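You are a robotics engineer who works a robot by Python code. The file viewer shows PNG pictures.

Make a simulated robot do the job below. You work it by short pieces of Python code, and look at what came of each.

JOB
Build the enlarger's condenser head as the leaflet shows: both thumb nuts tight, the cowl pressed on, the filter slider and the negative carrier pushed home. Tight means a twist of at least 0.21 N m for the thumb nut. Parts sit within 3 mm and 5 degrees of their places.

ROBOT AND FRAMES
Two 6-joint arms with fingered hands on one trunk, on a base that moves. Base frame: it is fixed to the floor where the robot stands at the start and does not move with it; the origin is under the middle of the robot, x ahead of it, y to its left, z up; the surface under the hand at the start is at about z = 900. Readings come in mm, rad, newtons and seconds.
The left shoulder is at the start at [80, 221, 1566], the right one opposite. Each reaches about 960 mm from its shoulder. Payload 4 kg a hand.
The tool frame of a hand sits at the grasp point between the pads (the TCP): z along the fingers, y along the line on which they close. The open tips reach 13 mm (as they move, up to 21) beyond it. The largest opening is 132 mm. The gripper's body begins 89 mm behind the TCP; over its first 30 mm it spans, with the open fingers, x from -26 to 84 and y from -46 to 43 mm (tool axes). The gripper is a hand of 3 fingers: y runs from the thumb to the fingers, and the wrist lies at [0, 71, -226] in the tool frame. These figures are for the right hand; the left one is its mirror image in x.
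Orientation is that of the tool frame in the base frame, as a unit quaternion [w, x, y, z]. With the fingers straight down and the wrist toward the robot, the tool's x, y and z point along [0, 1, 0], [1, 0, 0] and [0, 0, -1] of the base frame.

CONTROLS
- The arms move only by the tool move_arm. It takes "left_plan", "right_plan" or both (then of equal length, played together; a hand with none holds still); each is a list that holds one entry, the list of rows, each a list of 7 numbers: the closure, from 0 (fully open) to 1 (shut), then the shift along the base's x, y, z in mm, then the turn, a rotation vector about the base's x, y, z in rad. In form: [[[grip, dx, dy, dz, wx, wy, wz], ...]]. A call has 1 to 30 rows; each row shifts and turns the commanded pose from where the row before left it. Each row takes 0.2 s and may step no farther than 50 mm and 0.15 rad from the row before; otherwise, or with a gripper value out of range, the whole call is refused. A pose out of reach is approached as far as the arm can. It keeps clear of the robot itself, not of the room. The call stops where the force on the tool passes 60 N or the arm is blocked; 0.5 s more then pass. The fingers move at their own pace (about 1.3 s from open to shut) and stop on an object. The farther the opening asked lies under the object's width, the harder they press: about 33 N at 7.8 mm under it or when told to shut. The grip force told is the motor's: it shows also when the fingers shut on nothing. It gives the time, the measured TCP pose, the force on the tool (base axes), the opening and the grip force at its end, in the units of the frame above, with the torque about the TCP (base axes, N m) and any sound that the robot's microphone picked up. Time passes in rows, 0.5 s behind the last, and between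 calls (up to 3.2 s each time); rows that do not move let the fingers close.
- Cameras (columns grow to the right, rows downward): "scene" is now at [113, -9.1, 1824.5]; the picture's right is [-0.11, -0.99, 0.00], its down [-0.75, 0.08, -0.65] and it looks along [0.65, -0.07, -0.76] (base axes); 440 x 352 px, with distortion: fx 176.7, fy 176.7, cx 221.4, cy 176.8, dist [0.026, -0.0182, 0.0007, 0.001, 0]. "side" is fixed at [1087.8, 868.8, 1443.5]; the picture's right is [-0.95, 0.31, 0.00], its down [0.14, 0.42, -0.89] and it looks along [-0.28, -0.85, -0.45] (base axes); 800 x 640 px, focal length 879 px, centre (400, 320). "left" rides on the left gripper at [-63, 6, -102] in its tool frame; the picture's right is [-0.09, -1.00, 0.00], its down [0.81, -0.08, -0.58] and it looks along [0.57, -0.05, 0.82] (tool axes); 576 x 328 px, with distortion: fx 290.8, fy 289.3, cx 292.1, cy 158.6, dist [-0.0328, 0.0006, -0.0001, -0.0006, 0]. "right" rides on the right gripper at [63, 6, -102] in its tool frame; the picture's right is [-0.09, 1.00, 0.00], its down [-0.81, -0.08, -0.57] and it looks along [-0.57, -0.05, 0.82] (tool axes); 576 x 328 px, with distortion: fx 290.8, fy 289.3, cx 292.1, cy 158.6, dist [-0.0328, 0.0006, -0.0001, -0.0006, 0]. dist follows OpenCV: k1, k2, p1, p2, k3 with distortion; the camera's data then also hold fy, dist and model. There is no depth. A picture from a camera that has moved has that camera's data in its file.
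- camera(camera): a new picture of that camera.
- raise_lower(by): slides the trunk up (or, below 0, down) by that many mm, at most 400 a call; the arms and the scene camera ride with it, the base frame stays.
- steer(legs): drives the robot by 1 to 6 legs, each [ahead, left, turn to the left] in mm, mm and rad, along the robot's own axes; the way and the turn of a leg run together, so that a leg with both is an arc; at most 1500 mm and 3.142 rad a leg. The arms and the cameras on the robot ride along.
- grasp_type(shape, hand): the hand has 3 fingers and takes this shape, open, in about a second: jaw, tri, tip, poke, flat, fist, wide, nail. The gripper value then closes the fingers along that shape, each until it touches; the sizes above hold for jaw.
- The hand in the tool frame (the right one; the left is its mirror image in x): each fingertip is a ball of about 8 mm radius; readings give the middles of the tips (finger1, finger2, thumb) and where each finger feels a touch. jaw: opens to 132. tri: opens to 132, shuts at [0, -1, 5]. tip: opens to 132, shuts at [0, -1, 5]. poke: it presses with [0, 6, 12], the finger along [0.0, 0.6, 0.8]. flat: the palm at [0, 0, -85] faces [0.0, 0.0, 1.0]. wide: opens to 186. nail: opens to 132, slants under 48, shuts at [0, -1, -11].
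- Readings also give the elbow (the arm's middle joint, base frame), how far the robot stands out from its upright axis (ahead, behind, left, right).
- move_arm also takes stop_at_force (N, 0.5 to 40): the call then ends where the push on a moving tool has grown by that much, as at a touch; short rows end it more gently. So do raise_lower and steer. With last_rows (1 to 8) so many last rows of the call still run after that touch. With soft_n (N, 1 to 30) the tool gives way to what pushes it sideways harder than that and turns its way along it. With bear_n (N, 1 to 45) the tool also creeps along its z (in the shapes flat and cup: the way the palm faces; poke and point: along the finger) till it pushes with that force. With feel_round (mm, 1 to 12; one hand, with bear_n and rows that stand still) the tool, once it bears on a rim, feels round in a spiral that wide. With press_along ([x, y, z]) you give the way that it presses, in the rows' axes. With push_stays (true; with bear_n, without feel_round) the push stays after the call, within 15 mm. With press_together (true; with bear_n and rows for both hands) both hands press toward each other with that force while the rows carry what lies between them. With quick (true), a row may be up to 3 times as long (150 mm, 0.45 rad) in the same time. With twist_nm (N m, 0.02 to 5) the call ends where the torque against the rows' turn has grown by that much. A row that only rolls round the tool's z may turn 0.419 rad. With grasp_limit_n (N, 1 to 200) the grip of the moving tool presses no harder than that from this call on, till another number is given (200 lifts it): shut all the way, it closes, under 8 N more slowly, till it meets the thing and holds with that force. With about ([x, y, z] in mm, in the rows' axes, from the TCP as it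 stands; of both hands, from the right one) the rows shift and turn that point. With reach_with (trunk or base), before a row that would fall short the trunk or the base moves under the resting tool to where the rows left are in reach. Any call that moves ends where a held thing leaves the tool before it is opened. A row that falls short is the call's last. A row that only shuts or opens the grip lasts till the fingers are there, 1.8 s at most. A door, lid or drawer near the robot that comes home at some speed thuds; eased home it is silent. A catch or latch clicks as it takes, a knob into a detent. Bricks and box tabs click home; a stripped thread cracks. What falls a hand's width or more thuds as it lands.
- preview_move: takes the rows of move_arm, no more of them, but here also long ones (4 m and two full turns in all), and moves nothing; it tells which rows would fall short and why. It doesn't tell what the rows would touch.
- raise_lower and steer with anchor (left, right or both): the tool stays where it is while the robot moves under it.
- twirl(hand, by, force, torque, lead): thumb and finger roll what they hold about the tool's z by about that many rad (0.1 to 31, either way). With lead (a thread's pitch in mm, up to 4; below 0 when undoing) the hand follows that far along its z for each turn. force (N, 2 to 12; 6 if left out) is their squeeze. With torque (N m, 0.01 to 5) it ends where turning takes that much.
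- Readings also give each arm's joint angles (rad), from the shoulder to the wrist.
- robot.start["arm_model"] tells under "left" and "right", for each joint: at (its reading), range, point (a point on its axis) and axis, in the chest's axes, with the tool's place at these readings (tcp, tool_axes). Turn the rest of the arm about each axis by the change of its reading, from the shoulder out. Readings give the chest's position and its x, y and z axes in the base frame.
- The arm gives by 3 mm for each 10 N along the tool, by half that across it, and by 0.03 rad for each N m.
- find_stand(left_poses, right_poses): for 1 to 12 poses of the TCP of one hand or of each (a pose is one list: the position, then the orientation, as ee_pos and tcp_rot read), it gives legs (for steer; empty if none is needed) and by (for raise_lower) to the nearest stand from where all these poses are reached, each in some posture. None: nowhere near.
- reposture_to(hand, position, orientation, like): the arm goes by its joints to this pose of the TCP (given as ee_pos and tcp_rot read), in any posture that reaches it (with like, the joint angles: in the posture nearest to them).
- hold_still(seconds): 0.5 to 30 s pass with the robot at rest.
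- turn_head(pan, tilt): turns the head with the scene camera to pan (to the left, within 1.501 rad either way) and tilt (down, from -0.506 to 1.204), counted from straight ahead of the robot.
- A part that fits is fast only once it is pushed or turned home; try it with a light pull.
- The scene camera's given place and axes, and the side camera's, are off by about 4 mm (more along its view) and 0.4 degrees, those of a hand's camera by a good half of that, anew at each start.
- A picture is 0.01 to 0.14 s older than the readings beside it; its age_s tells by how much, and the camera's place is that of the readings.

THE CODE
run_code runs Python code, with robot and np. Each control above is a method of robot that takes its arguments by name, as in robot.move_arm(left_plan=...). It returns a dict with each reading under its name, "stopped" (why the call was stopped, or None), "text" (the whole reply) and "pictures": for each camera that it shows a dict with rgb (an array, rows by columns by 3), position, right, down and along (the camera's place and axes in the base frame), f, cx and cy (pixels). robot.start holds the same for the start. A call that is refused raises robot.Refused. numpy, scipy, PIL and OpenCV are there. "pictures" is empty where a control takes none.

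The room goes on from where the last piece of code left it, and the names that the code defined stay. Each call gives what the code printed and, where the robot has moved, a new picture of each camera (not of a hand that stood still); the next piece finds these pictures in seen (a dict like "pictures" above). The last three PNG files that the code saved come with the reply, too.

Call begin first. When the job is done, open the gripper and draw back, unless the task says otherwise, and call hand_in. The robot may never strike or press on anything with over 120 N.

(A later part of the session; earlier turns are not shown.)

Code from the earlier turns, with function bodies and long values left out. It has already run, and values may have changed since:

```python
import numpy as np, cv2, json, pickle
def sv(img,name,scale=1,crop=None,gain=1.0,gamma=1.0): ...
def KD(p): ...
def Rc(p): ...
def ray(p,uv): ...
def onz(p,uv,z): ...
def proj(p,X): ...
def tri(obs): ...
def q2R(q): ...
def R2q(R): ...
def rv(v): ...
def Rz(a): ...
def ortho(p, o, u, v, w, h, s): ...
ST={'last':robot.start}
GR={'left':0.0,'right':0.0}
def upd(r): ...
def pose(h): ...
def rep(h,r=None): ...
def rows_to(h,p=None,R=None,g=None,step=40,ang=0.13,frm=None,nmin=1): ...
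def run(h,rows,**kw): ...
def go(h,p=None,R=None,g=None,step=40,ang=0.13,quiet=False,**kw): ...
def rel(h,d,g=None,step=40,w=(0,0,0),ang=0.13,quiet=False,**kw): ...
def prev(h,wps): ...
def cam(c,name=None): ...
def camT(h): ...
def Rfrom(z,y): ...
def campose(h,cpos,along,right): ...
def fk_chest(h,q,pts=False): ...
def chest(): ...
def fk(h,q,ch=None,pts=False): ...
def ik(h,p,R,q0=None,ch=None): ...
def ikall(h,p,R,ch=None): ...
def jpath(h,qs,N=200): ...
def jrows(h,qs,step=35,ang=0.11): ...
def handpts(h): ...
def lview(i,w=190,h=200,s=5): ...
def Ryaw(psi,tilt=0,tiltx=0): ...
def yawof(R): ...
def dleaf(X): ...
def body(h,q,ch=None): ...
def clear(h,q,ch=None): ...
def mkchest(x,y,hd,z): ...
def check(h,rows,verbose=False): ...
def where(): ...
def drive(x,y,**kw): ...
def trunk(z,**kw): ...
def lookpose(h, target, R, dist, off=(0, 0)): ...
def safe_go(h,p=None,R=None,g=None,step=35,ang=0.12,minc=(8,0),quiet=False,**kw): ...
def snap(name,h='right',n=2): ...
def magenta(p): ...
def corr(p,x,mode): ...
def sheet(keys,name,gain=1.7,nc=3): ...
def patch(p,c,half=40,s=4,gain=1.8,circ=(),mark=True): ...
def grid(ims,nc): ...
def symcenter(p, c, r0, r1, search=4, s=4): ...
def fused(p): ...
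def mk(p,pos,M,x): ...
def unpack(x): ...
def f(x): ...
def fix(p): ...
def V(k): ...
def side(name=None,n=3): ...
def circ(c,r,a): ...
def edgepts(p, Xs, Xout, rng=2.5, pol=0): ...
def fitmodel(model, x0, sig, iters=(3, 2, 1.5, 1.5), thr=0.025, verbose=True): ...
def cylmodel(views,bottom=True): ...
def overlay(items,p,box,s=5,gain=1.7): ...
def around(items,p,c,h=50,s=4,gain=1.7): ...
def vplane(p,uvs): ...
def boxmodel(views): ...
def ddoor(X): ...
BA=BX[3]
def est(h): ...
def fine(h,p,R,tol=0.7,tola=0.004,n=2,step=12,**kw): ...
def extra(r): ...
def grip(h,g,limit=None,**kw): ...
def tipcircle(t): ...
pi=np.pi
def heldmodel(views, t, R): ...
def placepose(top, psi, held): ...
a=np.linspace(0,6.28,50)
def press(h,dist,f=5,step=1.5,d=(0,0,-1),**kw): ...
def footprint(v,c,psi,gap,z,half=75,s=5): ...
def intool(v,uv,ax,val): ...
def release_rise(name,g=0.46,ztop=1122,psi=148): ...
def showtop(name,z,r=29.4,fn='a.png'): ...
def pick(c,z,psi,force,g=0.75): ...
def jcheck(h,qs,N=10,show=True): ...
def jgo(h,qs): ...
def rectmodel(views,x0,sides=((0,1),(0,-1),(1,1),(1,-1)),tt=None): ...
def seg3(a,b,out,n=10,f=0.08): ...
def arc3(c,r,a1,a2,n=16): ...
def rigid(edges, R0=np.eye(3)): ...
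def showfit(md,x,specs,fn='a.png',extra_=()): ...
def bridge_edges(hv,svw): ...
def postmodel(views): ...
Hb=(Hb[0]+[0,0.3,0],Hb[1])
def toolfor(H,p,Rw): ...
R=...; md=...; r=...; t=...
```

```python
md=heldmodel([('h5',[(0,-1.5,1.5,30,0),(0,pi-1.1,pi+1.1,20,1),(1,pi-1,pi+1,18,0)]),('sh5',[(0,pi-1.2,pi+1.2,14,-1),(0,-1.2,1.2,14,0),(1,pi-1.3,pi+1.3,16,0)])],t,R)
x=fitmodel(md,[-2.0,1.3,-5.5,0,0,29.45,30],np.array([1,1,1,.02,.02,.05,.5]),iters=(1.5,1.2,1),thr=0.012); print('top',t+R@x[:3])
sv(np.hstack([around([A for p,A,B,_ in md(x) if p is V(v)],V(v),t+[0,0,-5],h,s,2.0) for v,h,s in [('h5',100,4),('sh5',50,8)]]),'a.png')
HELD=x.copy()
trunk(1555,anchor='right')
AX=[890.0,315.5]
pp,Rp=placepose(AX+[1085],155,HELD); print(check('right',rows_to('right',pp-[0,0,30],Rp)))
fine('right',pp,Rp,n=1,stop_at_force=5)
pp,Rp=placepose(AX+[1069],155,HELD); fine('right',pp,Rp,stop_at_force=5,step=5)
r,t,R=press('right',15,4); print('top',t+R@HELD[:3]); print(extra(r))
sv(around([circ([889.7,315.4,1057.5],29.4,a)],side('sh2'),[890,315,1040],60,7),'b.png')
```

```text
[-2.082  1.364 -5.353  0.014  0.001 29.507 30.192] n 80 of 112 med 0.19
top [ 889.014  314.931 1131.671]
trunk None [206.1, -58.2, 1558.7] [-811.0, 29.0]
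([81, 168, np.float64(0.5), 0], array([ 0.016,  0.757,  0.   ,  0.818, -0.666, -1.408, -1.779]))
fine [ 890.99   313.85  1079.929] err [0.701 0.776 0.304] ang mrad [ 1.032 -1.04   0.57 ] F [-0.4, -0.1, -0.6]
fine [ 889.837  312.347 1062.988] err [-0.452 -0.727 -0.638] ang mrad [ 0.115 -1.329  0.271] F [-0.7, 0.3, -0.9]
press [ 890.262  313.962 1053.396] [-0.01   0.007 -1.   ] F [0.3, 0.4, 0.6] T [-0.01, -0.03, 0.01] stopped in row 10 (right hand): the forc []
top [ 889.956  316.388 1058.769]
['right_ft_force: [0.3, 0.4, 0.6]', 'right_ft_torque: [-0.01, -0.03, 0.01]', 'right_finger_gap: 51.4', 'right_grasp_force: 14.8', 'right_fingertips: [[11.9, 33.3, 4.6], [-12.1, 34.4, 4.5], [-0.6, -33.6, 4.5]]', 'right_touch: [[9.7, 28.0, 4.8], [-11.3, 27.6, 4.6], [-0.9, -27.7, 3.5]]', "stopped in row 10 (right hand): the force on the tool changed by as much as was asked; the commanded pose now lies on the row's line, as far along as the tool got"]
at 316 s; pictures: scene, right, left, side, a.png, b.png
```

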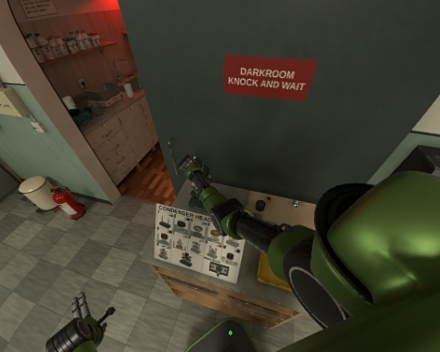

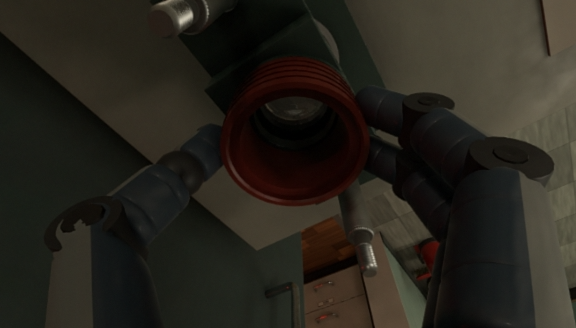

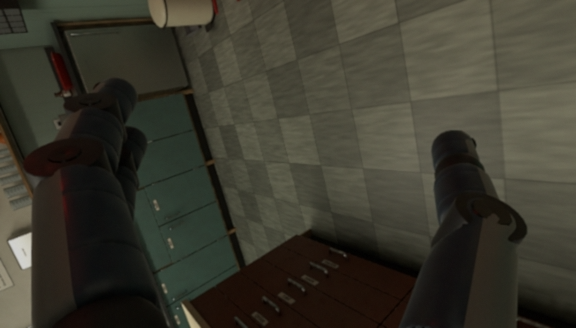

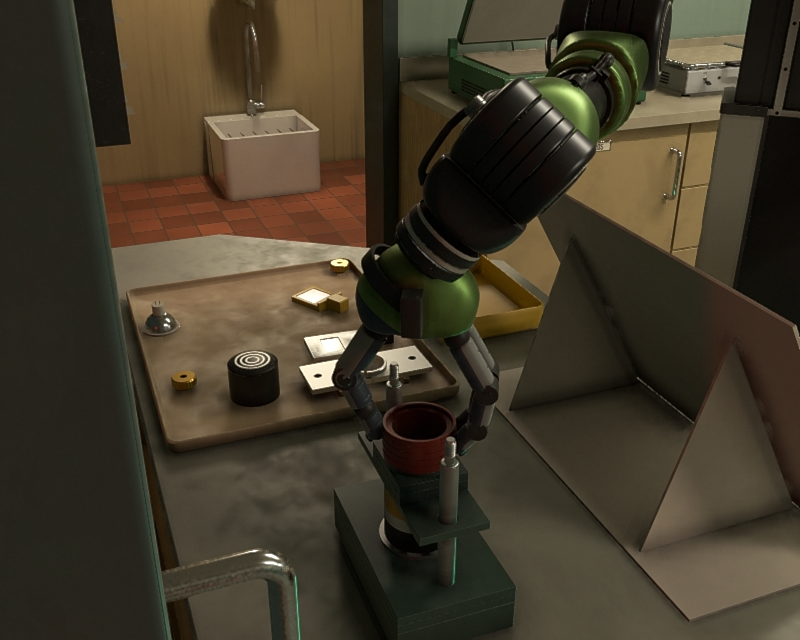

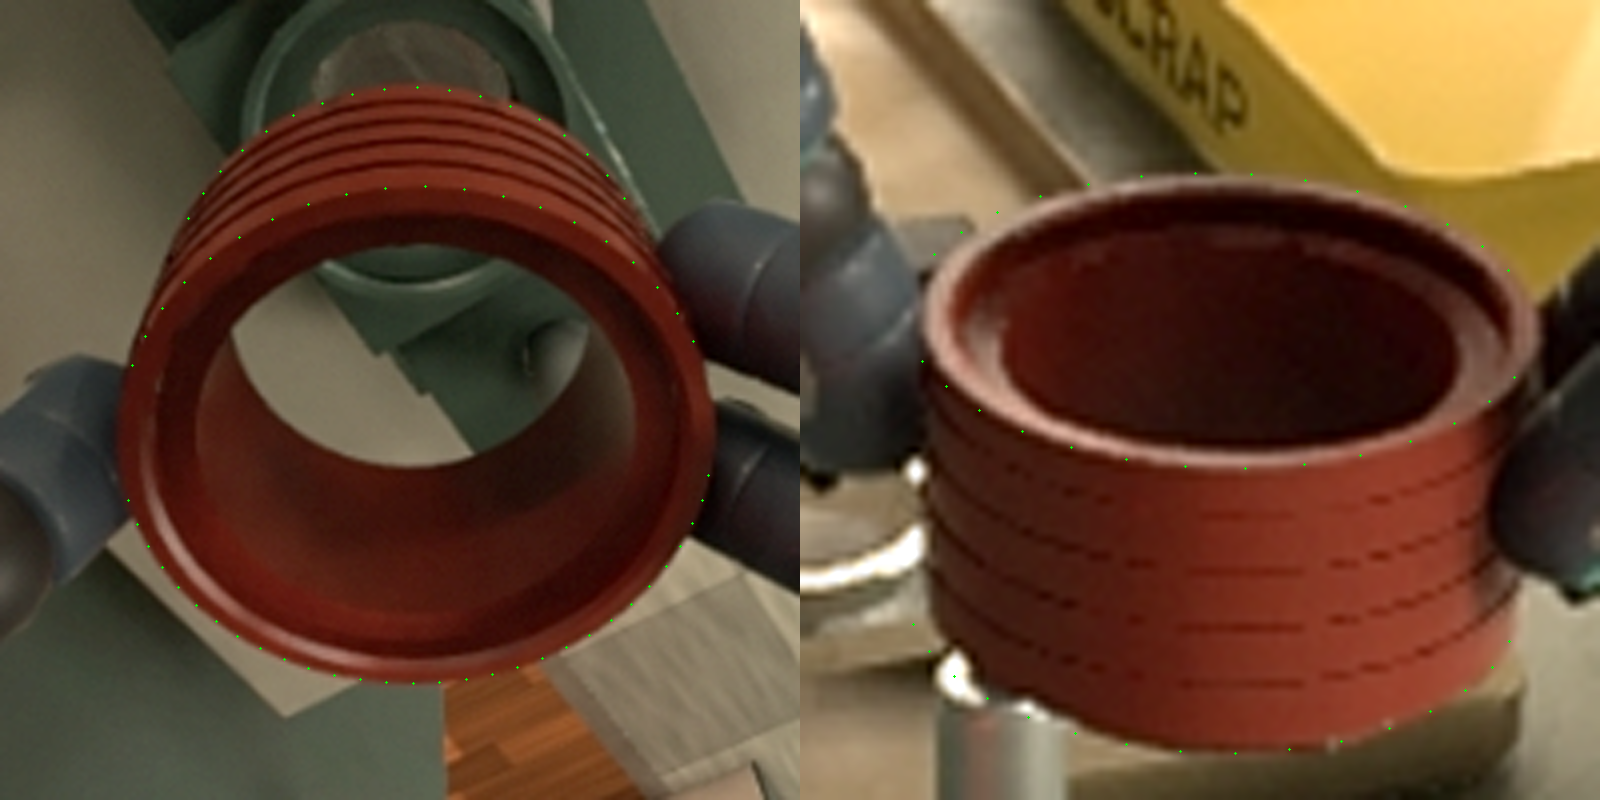

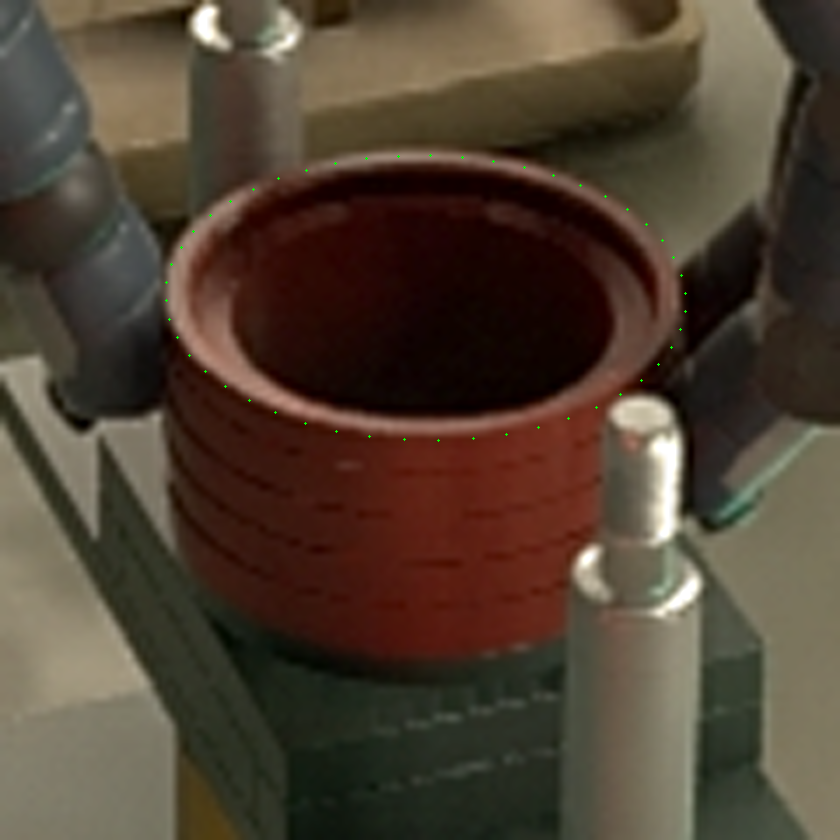

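```python
release_rise('k9',psi=155,ztop=1125); showtop('k9',1057.8)
trunk(1585,anchor='right')
safe_go('right',[960,80,1125],Ryaw(145))
safe_go('right',[1030,-220,1060],Ryaw(110),g=0.6)
trunk(1535)
fine('right',[1056,-227,995],Ryaw(110))
snap('k10',n=3); side('sk10')
Xn,e=tri([(V('d0'),(328,238)),(V('d1'),(288,246)),(V('d3'),(187,229)),(V('k8'),(112,46)),(V('sk10'),(157.7,303.5))]); print(Xn,e)
ims=[around([circ([Xn[0],Xn[1],z],r,a[::2]) for z,r in [(Xn[2],7.5),(907,25)]],V(v),[Xn[0],Xn[1],925],h,s) for v,h,s in [('k10',66,6),('k8',66,6),('g0',66,6),('sk10',33,12)]]
sv(grid(ims,2),'b.png')
```

```text
['right_ft_force: [0.1, 0.0, 0.5]', 'right_mean force: [0.11, 0.16, 0.49]', 'right_ft_torque: [-0.01, 0.0, 0.01]', 'right_finger_gap: 69.9', 'right_grasp_force: 0.1', 'right_fingertips: [[11.4, 43.4, 5.2], [-12.1, 42.3, 5.1], [0.5, -45.1, 4.5]]']
right t 320.9 pos [ 890.7  312.8 1125.8] z [-0.    -0.007 -1.   ] y [-0.909  0.417 -0.003] F [-0.2, -0.3, 0.1] T [-0.01, 0.02, 0.0] gap 69.9 gf 0.1 stop None {}
trunk None [205.0, -57.2, 1584.8] [-838.0, 2.0]
right t 324.1 pos [ 958.7   78.4 1125.6] z [-0.004 -0.    -1.   ] y [-0.818  0.575  0.004] F [0.4, 0.2, -0.1] T [0.05, -0.01, -0.01] gap 70.0 gf 0.0 stop None {}
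right t 326.7 pos [1034.3 -218.6 1059.1] z [ 0.007  0.005 -1.   ] y [-0.341  0.94   0.003] F [-0.7, 0.0, 0.2] T [0.03, -0.01, 0.01] gap 53.0 gf 0.0 stop None {}
trunk None [204.3, -60.9, 1534.9] [-787.0, 53.0]
fine [1055.446 -226.57   995.206] err [-0.554  0.43   0.206] ang mrad [1.557 5.89  0.747] F [0.7, 0.0, 0.3]
[1064.867 -225.922  942.583] [[0.5, 1.6], [0.3, -0.0], [-1.5, -0.4], [2.0, -1.3], [-0.5, 0.3]]
at 330 s; pictures: scene, right, left, side, a.png, b.png
```

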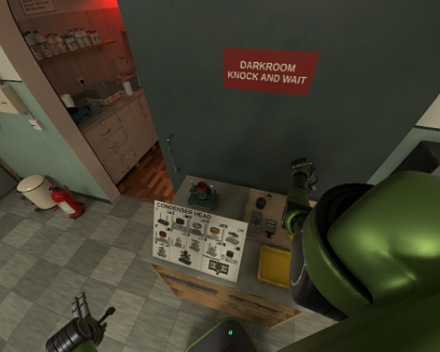

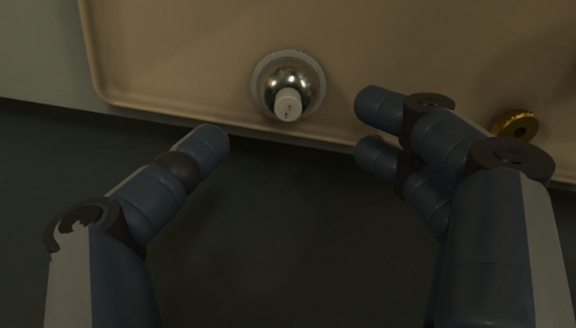

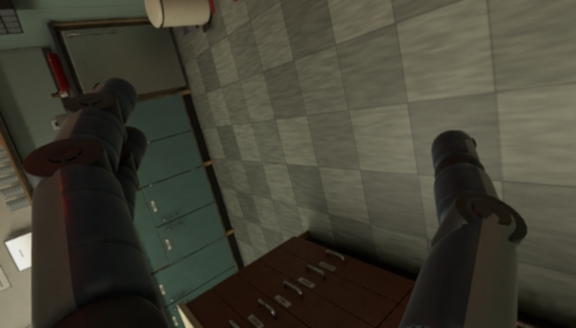

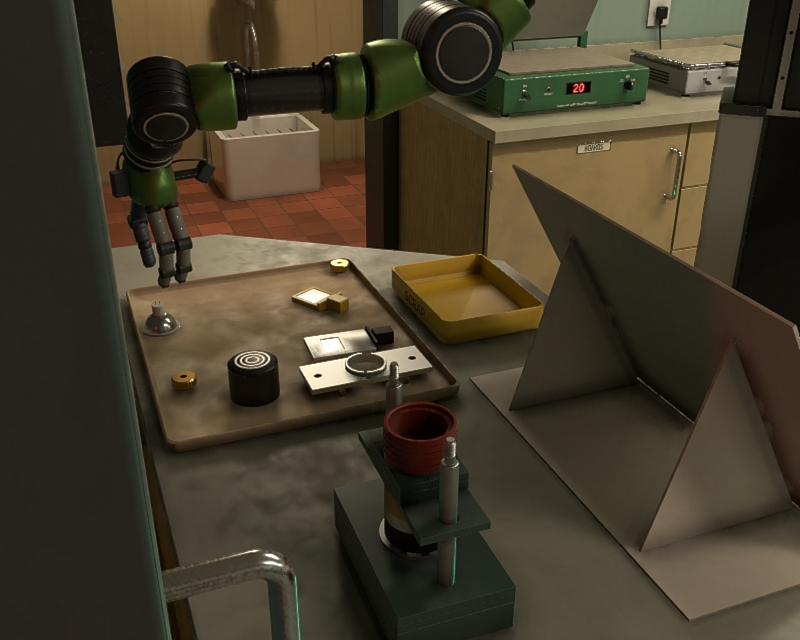

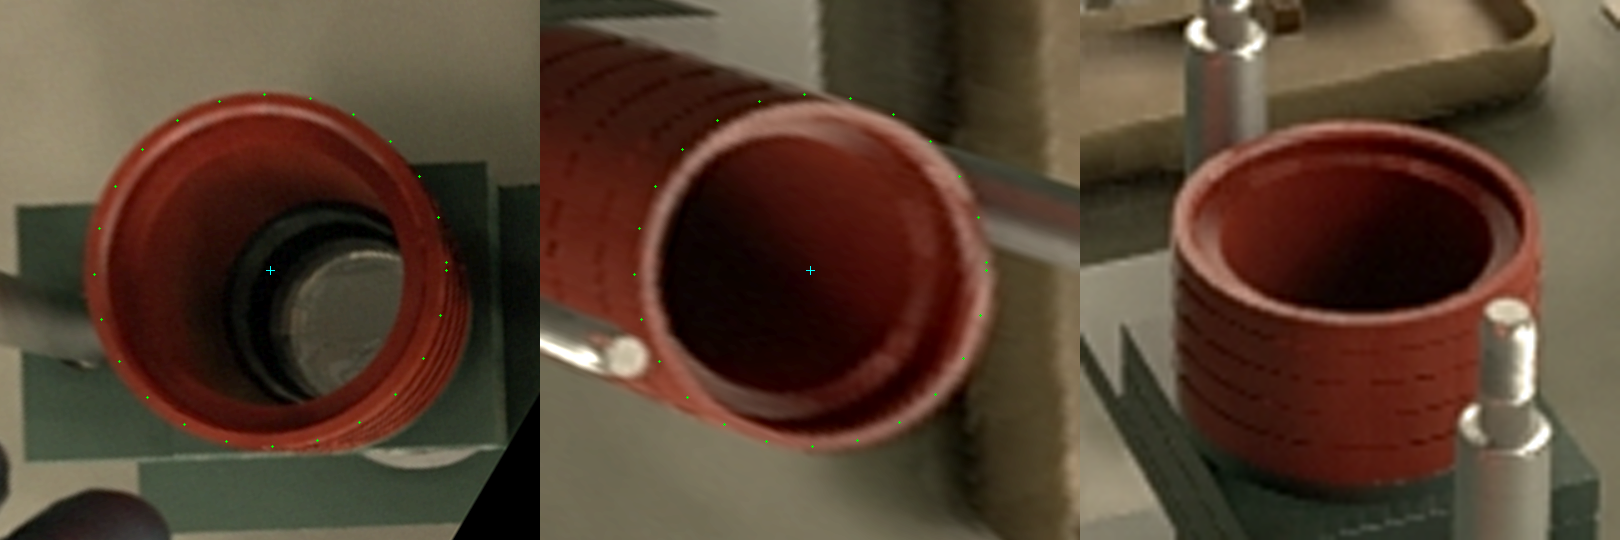

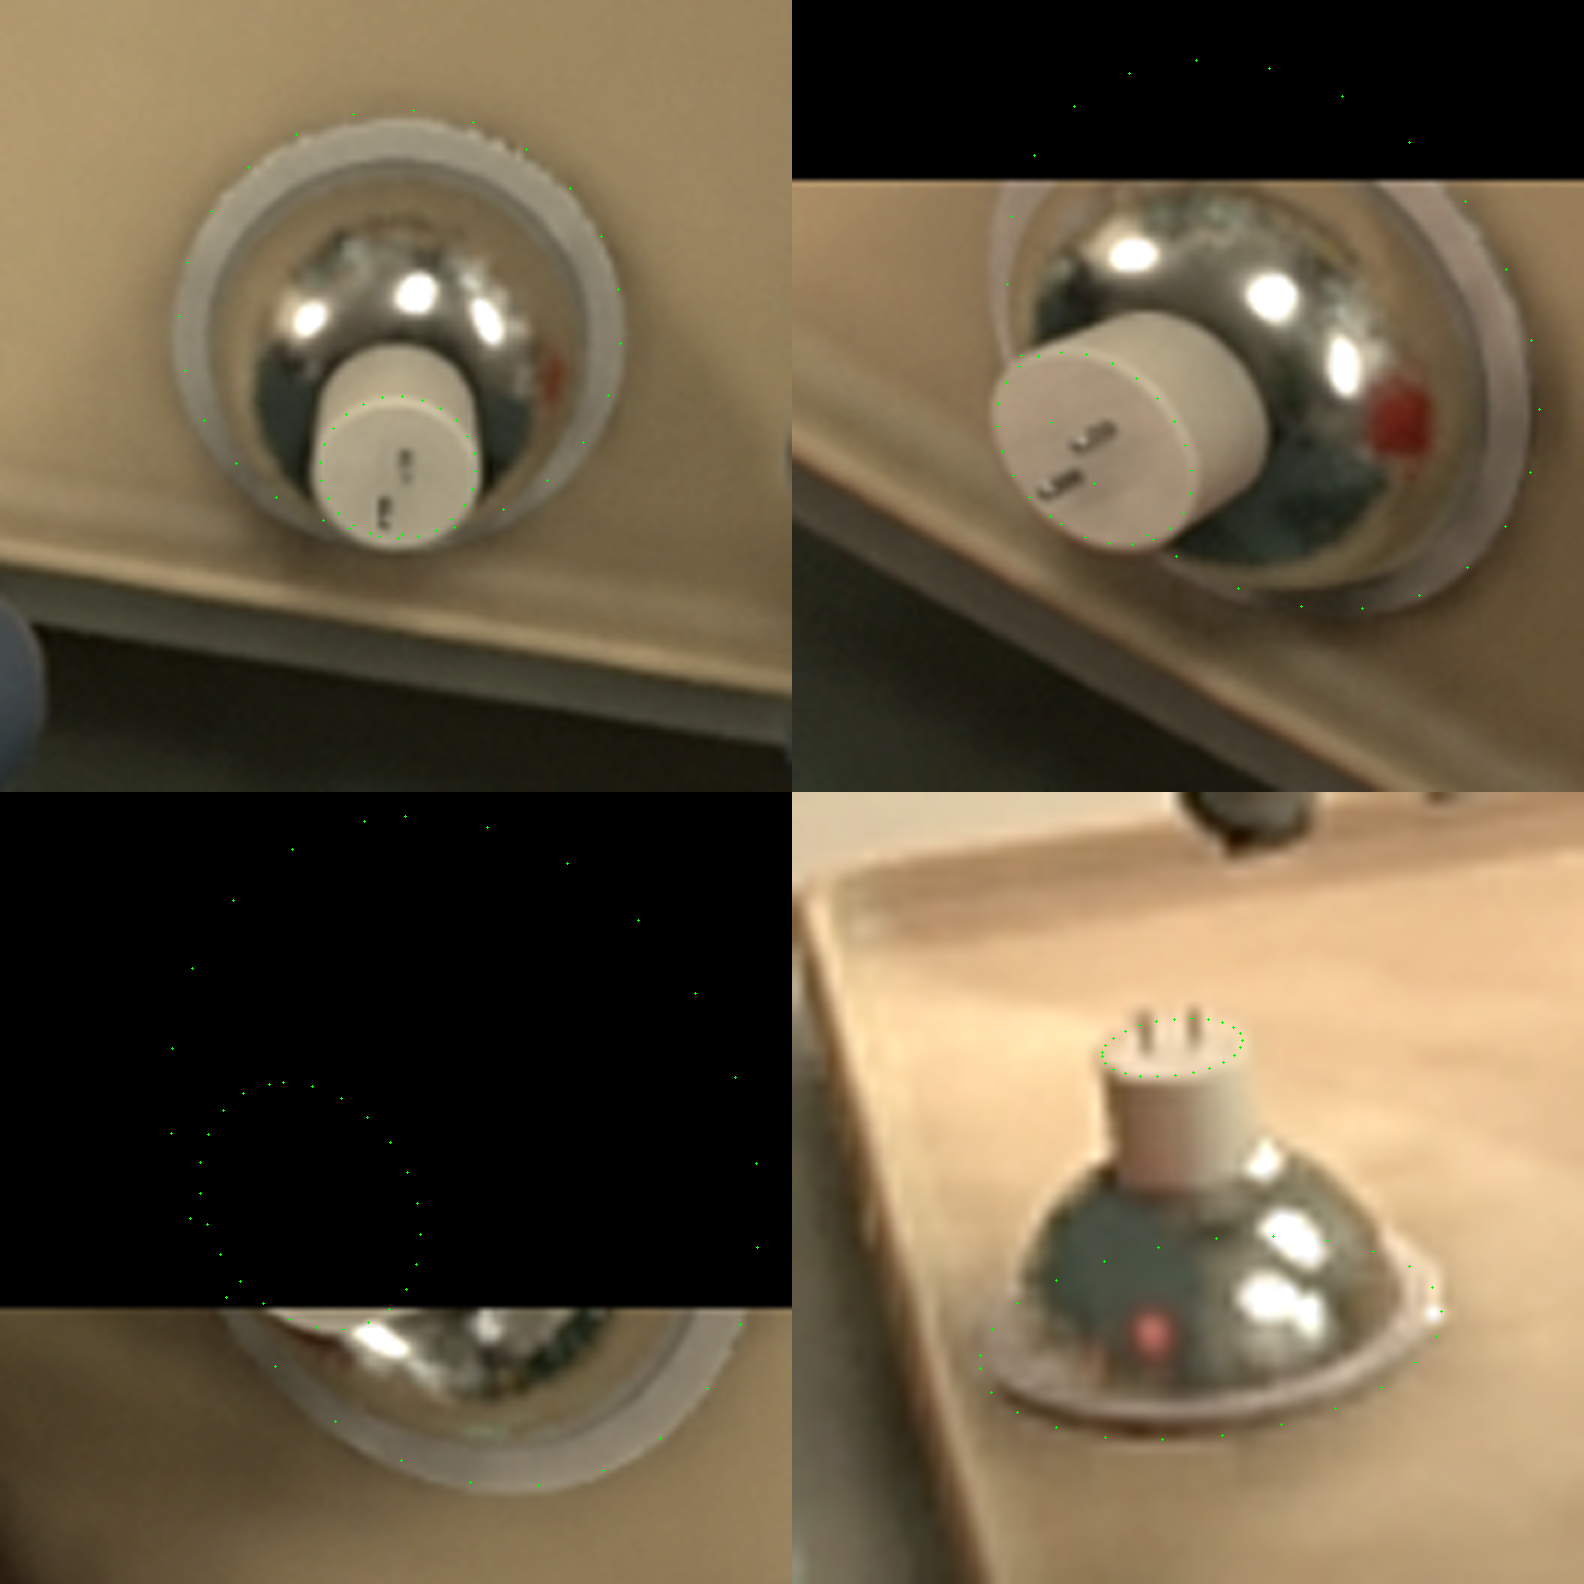

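```python
R=Ryaw(110); c=np.array([1065.2,-225.7,0])-R@[0,2.5,0]
run('right',[[0.74,0,0,0,0,0,0]]*2)
trunk(1510,anchor='right')
print(check('right',rows_to('right',[c[0],c[1],942],R)))
fine('right',[c[0],c[1],962],R,step=8,stop_at_force=4)
r=fine('right',[c[0],c[1],942],R,step=3,tol=1,stop_at_force=3); print(extra(ST['last']))
snap('k11')
r=run('right',[[1.0,0,0,0,0,0,0]]*5,grasp_limit_n=6); print(extra(r))
snap('k12'); side('sk12')
sv(np.hstack([around([],V('k11'),c+[0,0,935],80,4),around([],V('k12'),c+[0,0,935],80,4),around([],V('sk12'),c+[0,0,935],40,8)]),'a.png')
```

```text
trunk None [205.4, -59.8, 1509.3] [-763.0, 77.0]
([119, 23, np.float64(0.58), 0], array([ 0.923,  0.771,  0.   ,  0.618, -0.7  , -1.186, -1.751]))
fine [1067.146 -227.396  961.51 ] err [ 1.091  0.653 -0.49 ] ang mrad [-3.495 -2.615  1.72 ] F [1.2, -0.1, 0.3]
fine [1065.713 -227.761  942.43 ] err [-0.342  0.288  0.43 ] ang mrad [-3.13  -2.034  0.047] F [-0.3, -0.7, 0.2]
['right_ft_force: [-0.3, -0.7, 0.2]', 'right_ft_torque: [0.0, 0.02, 0.0]', 'right_finger_gap: 34.1', 'right_grasp_force: 0.0', 'right_fingertips: [[11.9, 24.5, 5.3], [-11.6, 26.5, 5.3], [-0.3, -25.8, 3.8]]']
['right_ft_force: [0.2, -0.3, -0.9]', 'right_mean force: [-0.1, -0.1, -0.02]', 'right_ft_torque: [0.04, -0.02, 0.02]', 'right_finger_gap: 6.8', 'right_grasp_force: 4.8', 'right_fingertips: [[12.0, 10.7, 5.5], [-12.4, 10.1, 6.0], [0.2, -13.3, 3.9]]', 'right_touch: [[7.4, 7.0, 4.7], [-7.1, 7.1, 6.3], [-0.5, -5.8, 4.4]]']
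at 341 s; pictures: scene, right, left, side, a.png
```

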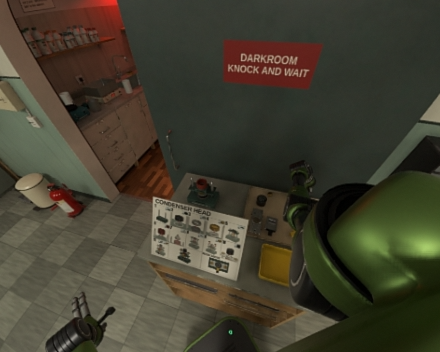

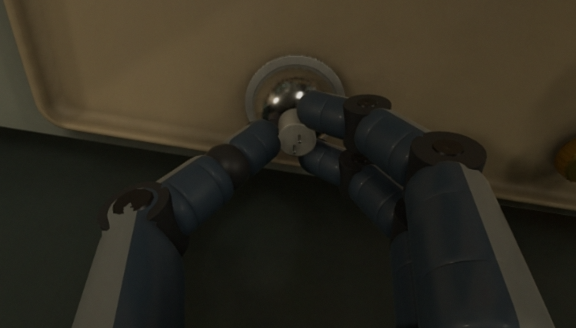

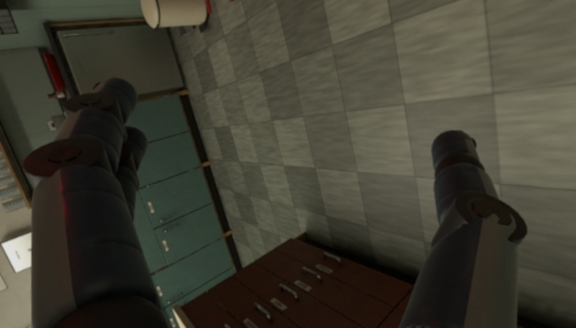

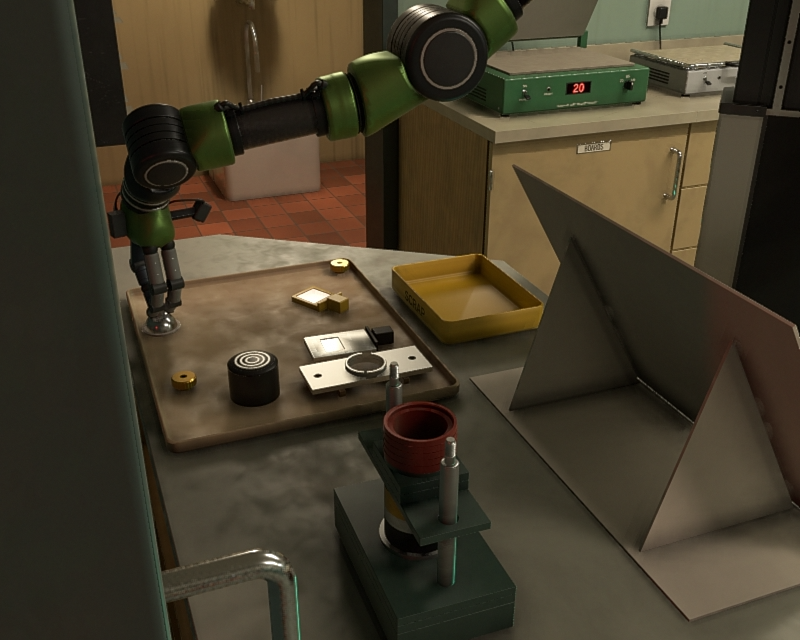

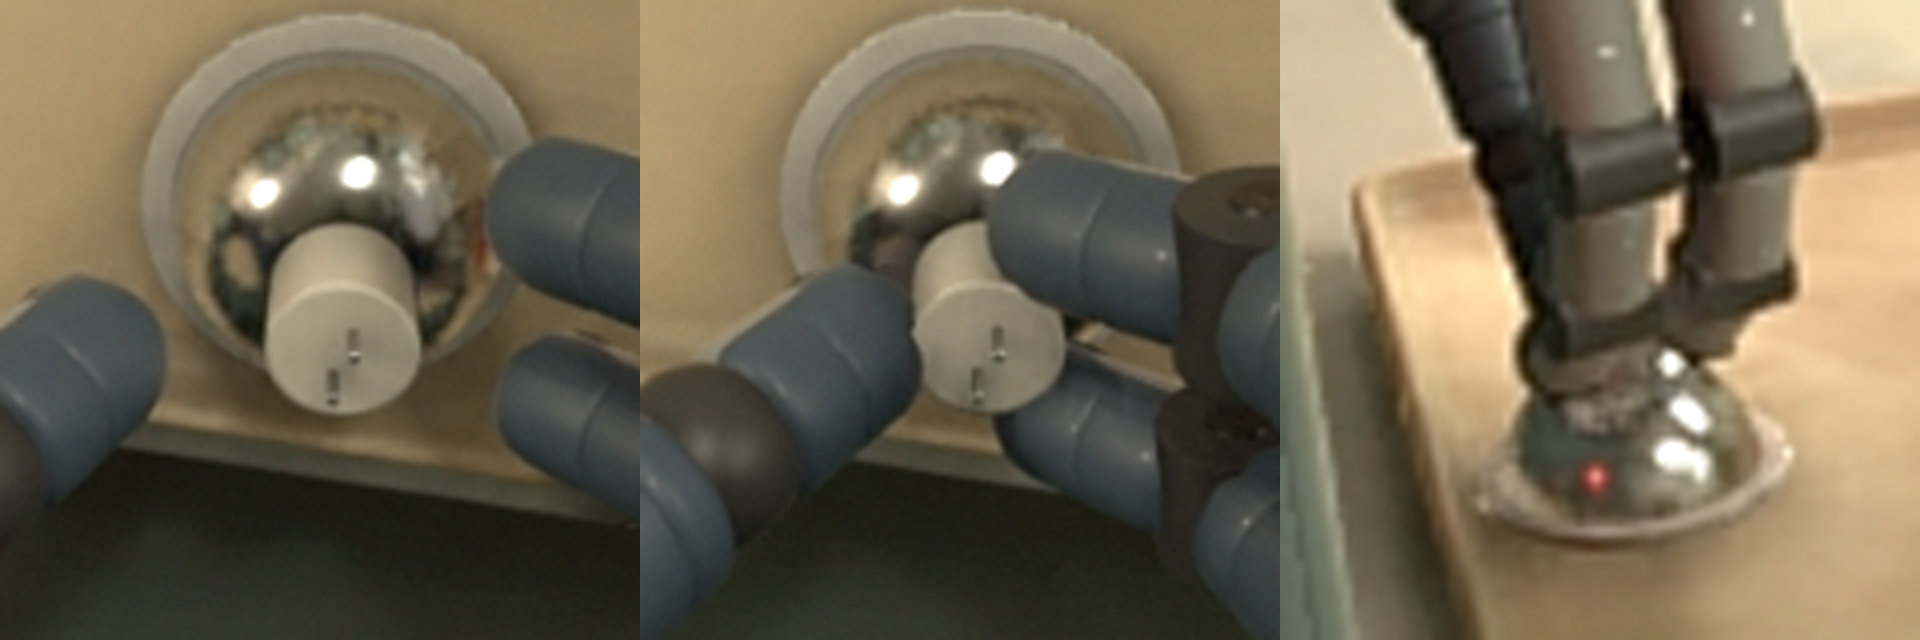

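```python
r=run('right',[[1.0,0,0,3,0,0,0]]*3+[[1.0,-3,0,10,0,0,0]]*4,stop_at_force=8); print(extra(r))
trunk(1585)
ok=safe_go('right',[960,60,1135],Ryaw(145),step=25)
ok=ok and safe_go('right',np.array([890,315.5,1135])-Ryaw(160)@[0,2.5,0],Ryaw(160),step=20)
r=upd(robot.hold_still(seconds=0.5)); print(extra(r))
snap('h6',n=3); side('sh6'); t,R=est('right')
E=[('h6',arc3([0,0,0],25.2,*(np.radians(250)+np.array([-1.1,1.1])),20),0),('h6',arc3([0,0,34.5],8,0,6.2,20),0),('sh6',arc3([0,0,-2],25.2,*(np.radians(70)+np.array([-1.5,1.5])),20),0)]
md=rigid(E); x=fitmodel(md,list(t+R@[0,2.5,34])+[0,0,0],np.array([3,3,3,.03,.03,.001]),thr=0.012)
showfit(md,x,[('h6',t-[0,0,15],80,5,2.2),('sh6',t-[0,0,20],50,8,2)]); print(R.T@(x[:3]-t))
```

```text
['right_ft_force: [-0.1, 0.2, -0.5]', 'right_ft_torque: [0.0, -0.03, 0.01]', 'right_finger_gap: 6.4', 'right_grasp_force: 4.2', 'right_fingertips: [[12.0, 10.7, 5.5], [-12.4, 10.1, 6.0], [0.2, -13.3, 3.9]]', 'right_touch: [[7.0, 6.9, 5.0], [-6.1, 7.2, 4.5], [-0.6, -5.9, 3.8]]']
trunk None [204.8, -61.2, 1585.5] [-838.0, 2.0]
right t 348.1 pos [ 957.3   61.  1134.6] z [ 0.009  0.005 -1.   ] y [-0.816  0.578 -0.005] F [-0.1, -0.7, 0.1] T [-0.01, 0.03, 0.01] gap 6.3 gf 4.4 stop None {'right_touch': [[7.2, 7.9, 4.7], [-6.1, 7.3, 4.8], [0.5, -5.9, 4.1]]}
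right t 352.0 pos [ 894.1  312.3 1136. ] z [ 0.001 -0.002 -1.   ] y [-0.941  0.339 -0.002] F [0.0, 1.5, -0.7] T [0.05, -0.02, 0.0] gap 6.3 gf 4.2 stop None {'right_touch': [[7.4, 7.0, 5.1], [-5.2, 7.8, 4.8], [-0.2, -5.8, 4.5]]}
['right_ft_force: [0.4, 0.1, -0.7]', 'right_mean force: [-0.23, 0.03, -0.59]', 'right_ft_torque: [0.02, -0.02, 0.02]', 'right_finger_gap: 6.3', 'right_grasp_force: 4.4', 'right_fingertips: [[12.0, 10.7, 5.5], [-12.4, 10.1, 6.0], [0.2, -13.3, 3.9]]', 'right_touch: [[7.4, 7.5, 5.4], [-5.8, 7.3, 5.0], [-0.4, -6.3, 4.5]]']
[ 892.836  311.439 1100.912   -0.051   -0.02    -0.   ] n 55 of 60 med 0.3
[ 0.901  1.048 35.711]
at 352 s; pictures: scene, right, left, side, a.png
```

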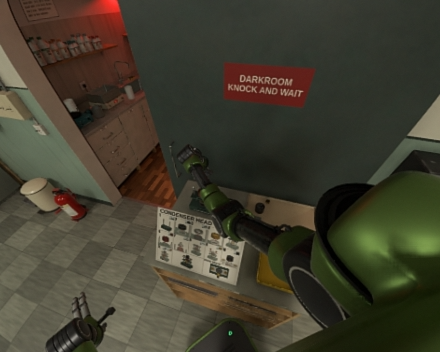

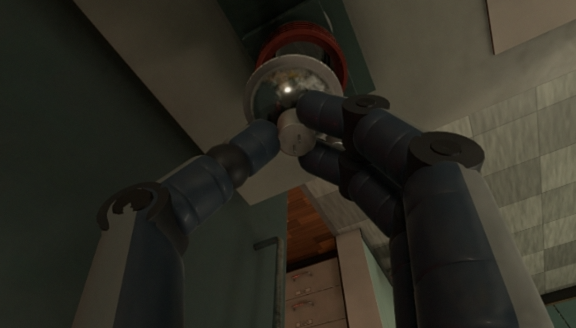

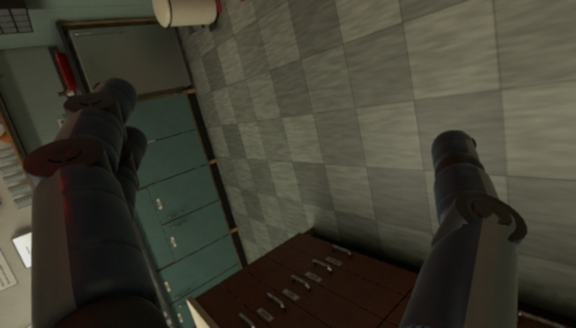

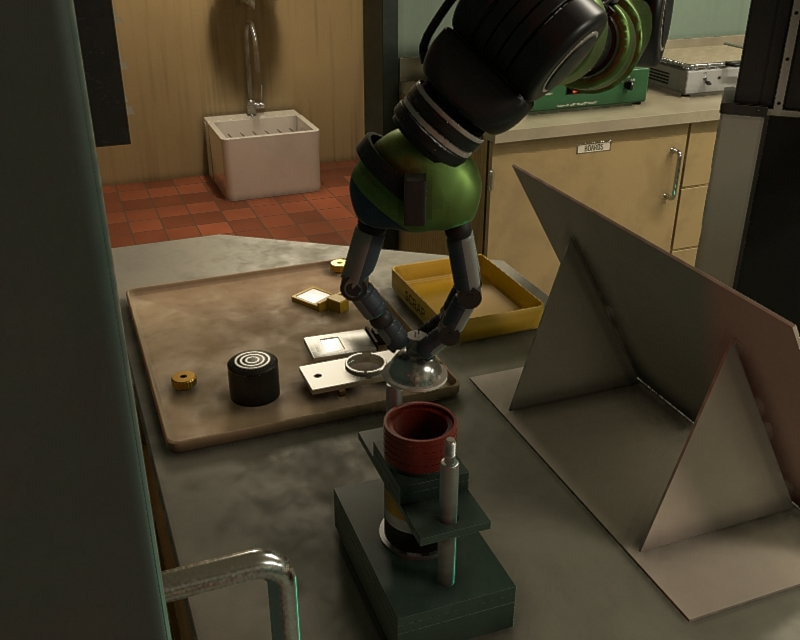

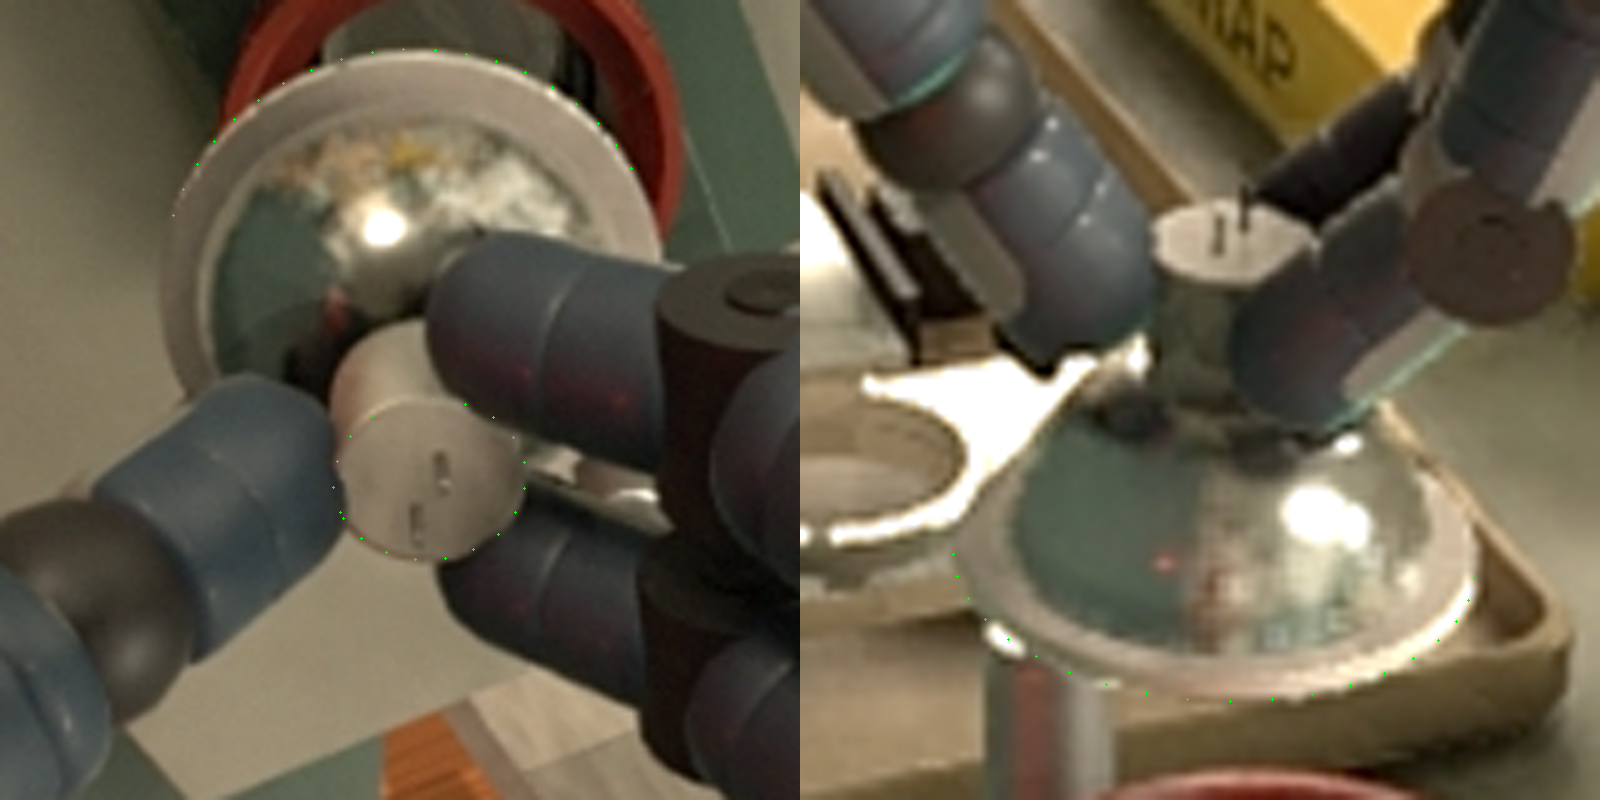

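```python
Hl=(R.T@(x[:3]-t), R.T@rv(x[3:6]*0.5)@Ryaw(160))
def lampto(z,**kw):
    Rt=Ryaw(160)@Hl[1].T; return fine('right',np.array([889.8,315.4,z])-Rt@Hl[0],Rt,**kw)
lampto(1080,step=6,stop_at_force=4); lampto(1066,step=4,stop_at_force=3)
snap('h7',n=3); side('sh7'); t,R=est('right')
E=[('h7',arc3([0,0,0],25.2,*(np.radians(250)+np.array([-1.1,1.1])),20),0),('h7',arc3([0,0,34.5],8,0,6.2,20),0),('sh7',arc3([0,0,-2],25.2,*(np.radians(70)+np.array([-1.5,1.5])),20),0)]
md=rigid(E); x=fitmodel(md,list(t+R@Hl[0])+[0,0,0],np.array([3,3,3,.03,.03,.001]),thr=0.012)
showfit(md,x,[('h7',t-[0,0,25],66,6,2.2),('sh7',t-[0,0,35],44,9,2)],extra_=[circ([889.8,315.4,1058],29.4,a)])
```

```text
fine [ 890.823  314.599 1116.003] err [-0.604 -0.464  0.305] ang mrad [-1.224  1.53   0.027] F [0.2, 0.0, -0.8]
fine [ 890.261  314.641 1100.745] err [-1.166 -0.422 -0.954] ang mrad [-4.071  3.453  0.602] F [-0.8, 0.4, -1.1]
[ 888.559  314.732 1065.03    -0.035   -0.       0.   ] n 55 of 60 med 0.13
at 357 s; pictures: scene, right, side, a.png
```

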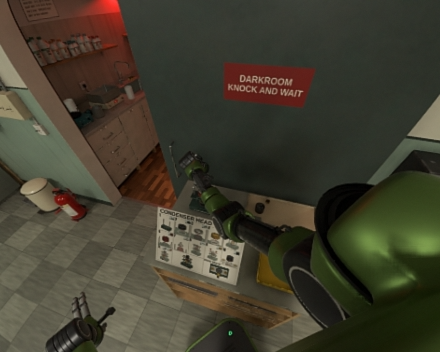

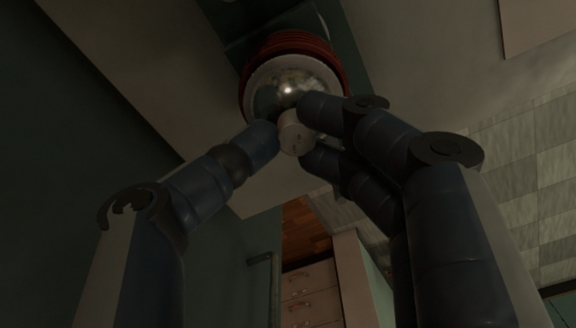

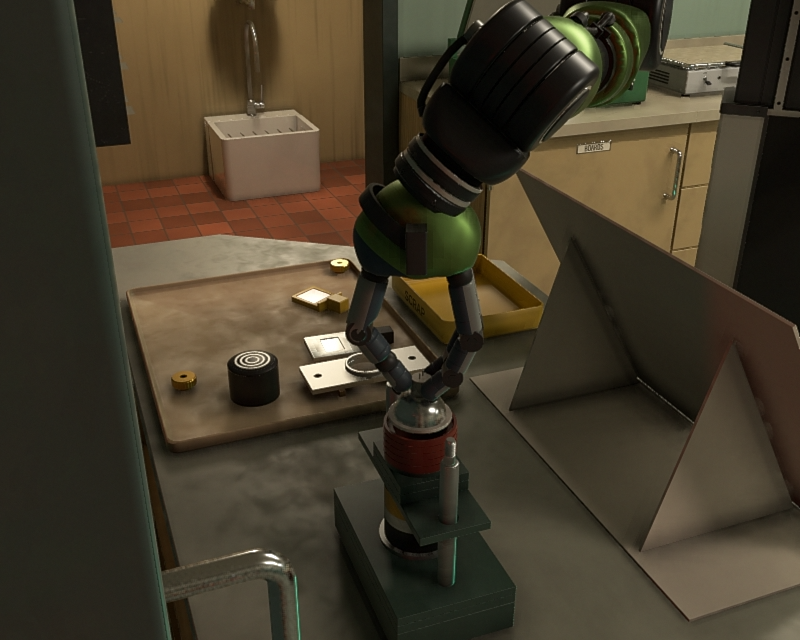

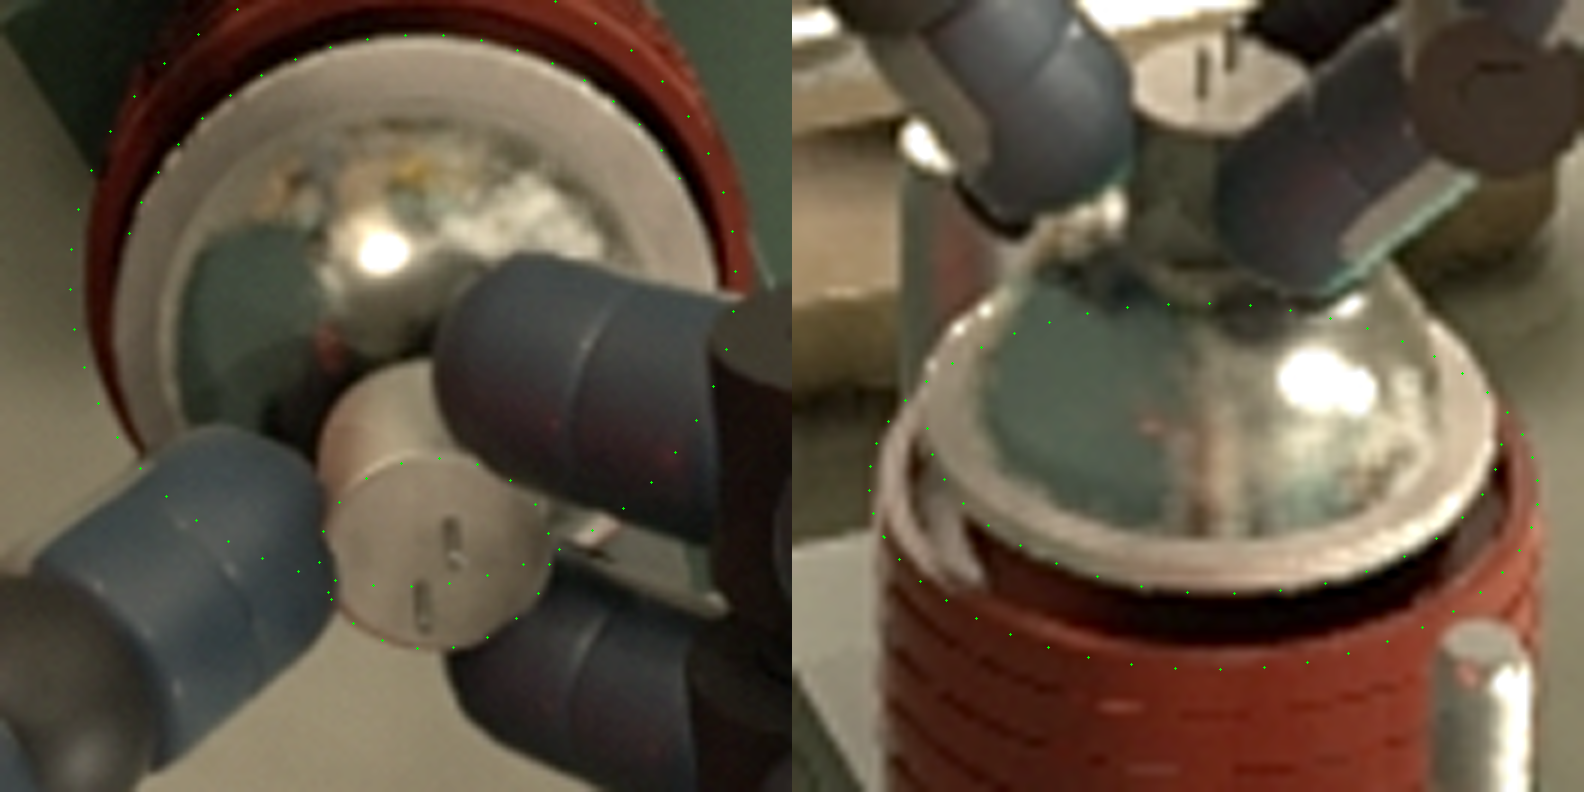

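```python
r,t,R=press('right',12,3,1.2); print('rim',t+R@Hl[0]); print(extra(r))
snap('h8',n=3); side('sh8')
sv(np.hstack([around([],V('h8'),t-[0,0,25],66,6,2.2),around([],V('sh8'),t-[0,0,35],44,9,2)]),'a.png')
```

```text
press [ 890.916  316.215 1091.881] [-0.013  0.018 -1.   ] F [0.5, 0.3, 0.5] T [0.01, 0.0, -0.01] stopped in row 10 (right hand): the forc []
rim [ 889.159  316.382 1056.188]
['right_ft_force: [0.5, 0.3, 0.5]', 'right_ft_torque: [0.01, 0.0, -0.01]', 'right_finger_gap: 5.4', 'right_grasp_force: 5.1', 'right_fingertips: [[11.2, 9.8, 4.9], [-11.2, 8.3, 4.3], [0.2, -13.3, 3.9]]', 'right_touch: [[6.5, 6.6, 6.0], [-5.5, 6.4, 4.6], [0.0, -6.1, 4.3]]', "stopped in row 10 (right hand): the force on the tool changed by as much as was asked; the commanded pose now lies on the row's line, as far along as the tool got"]
at 359 s; pictures: scene, right, side, a.png
```

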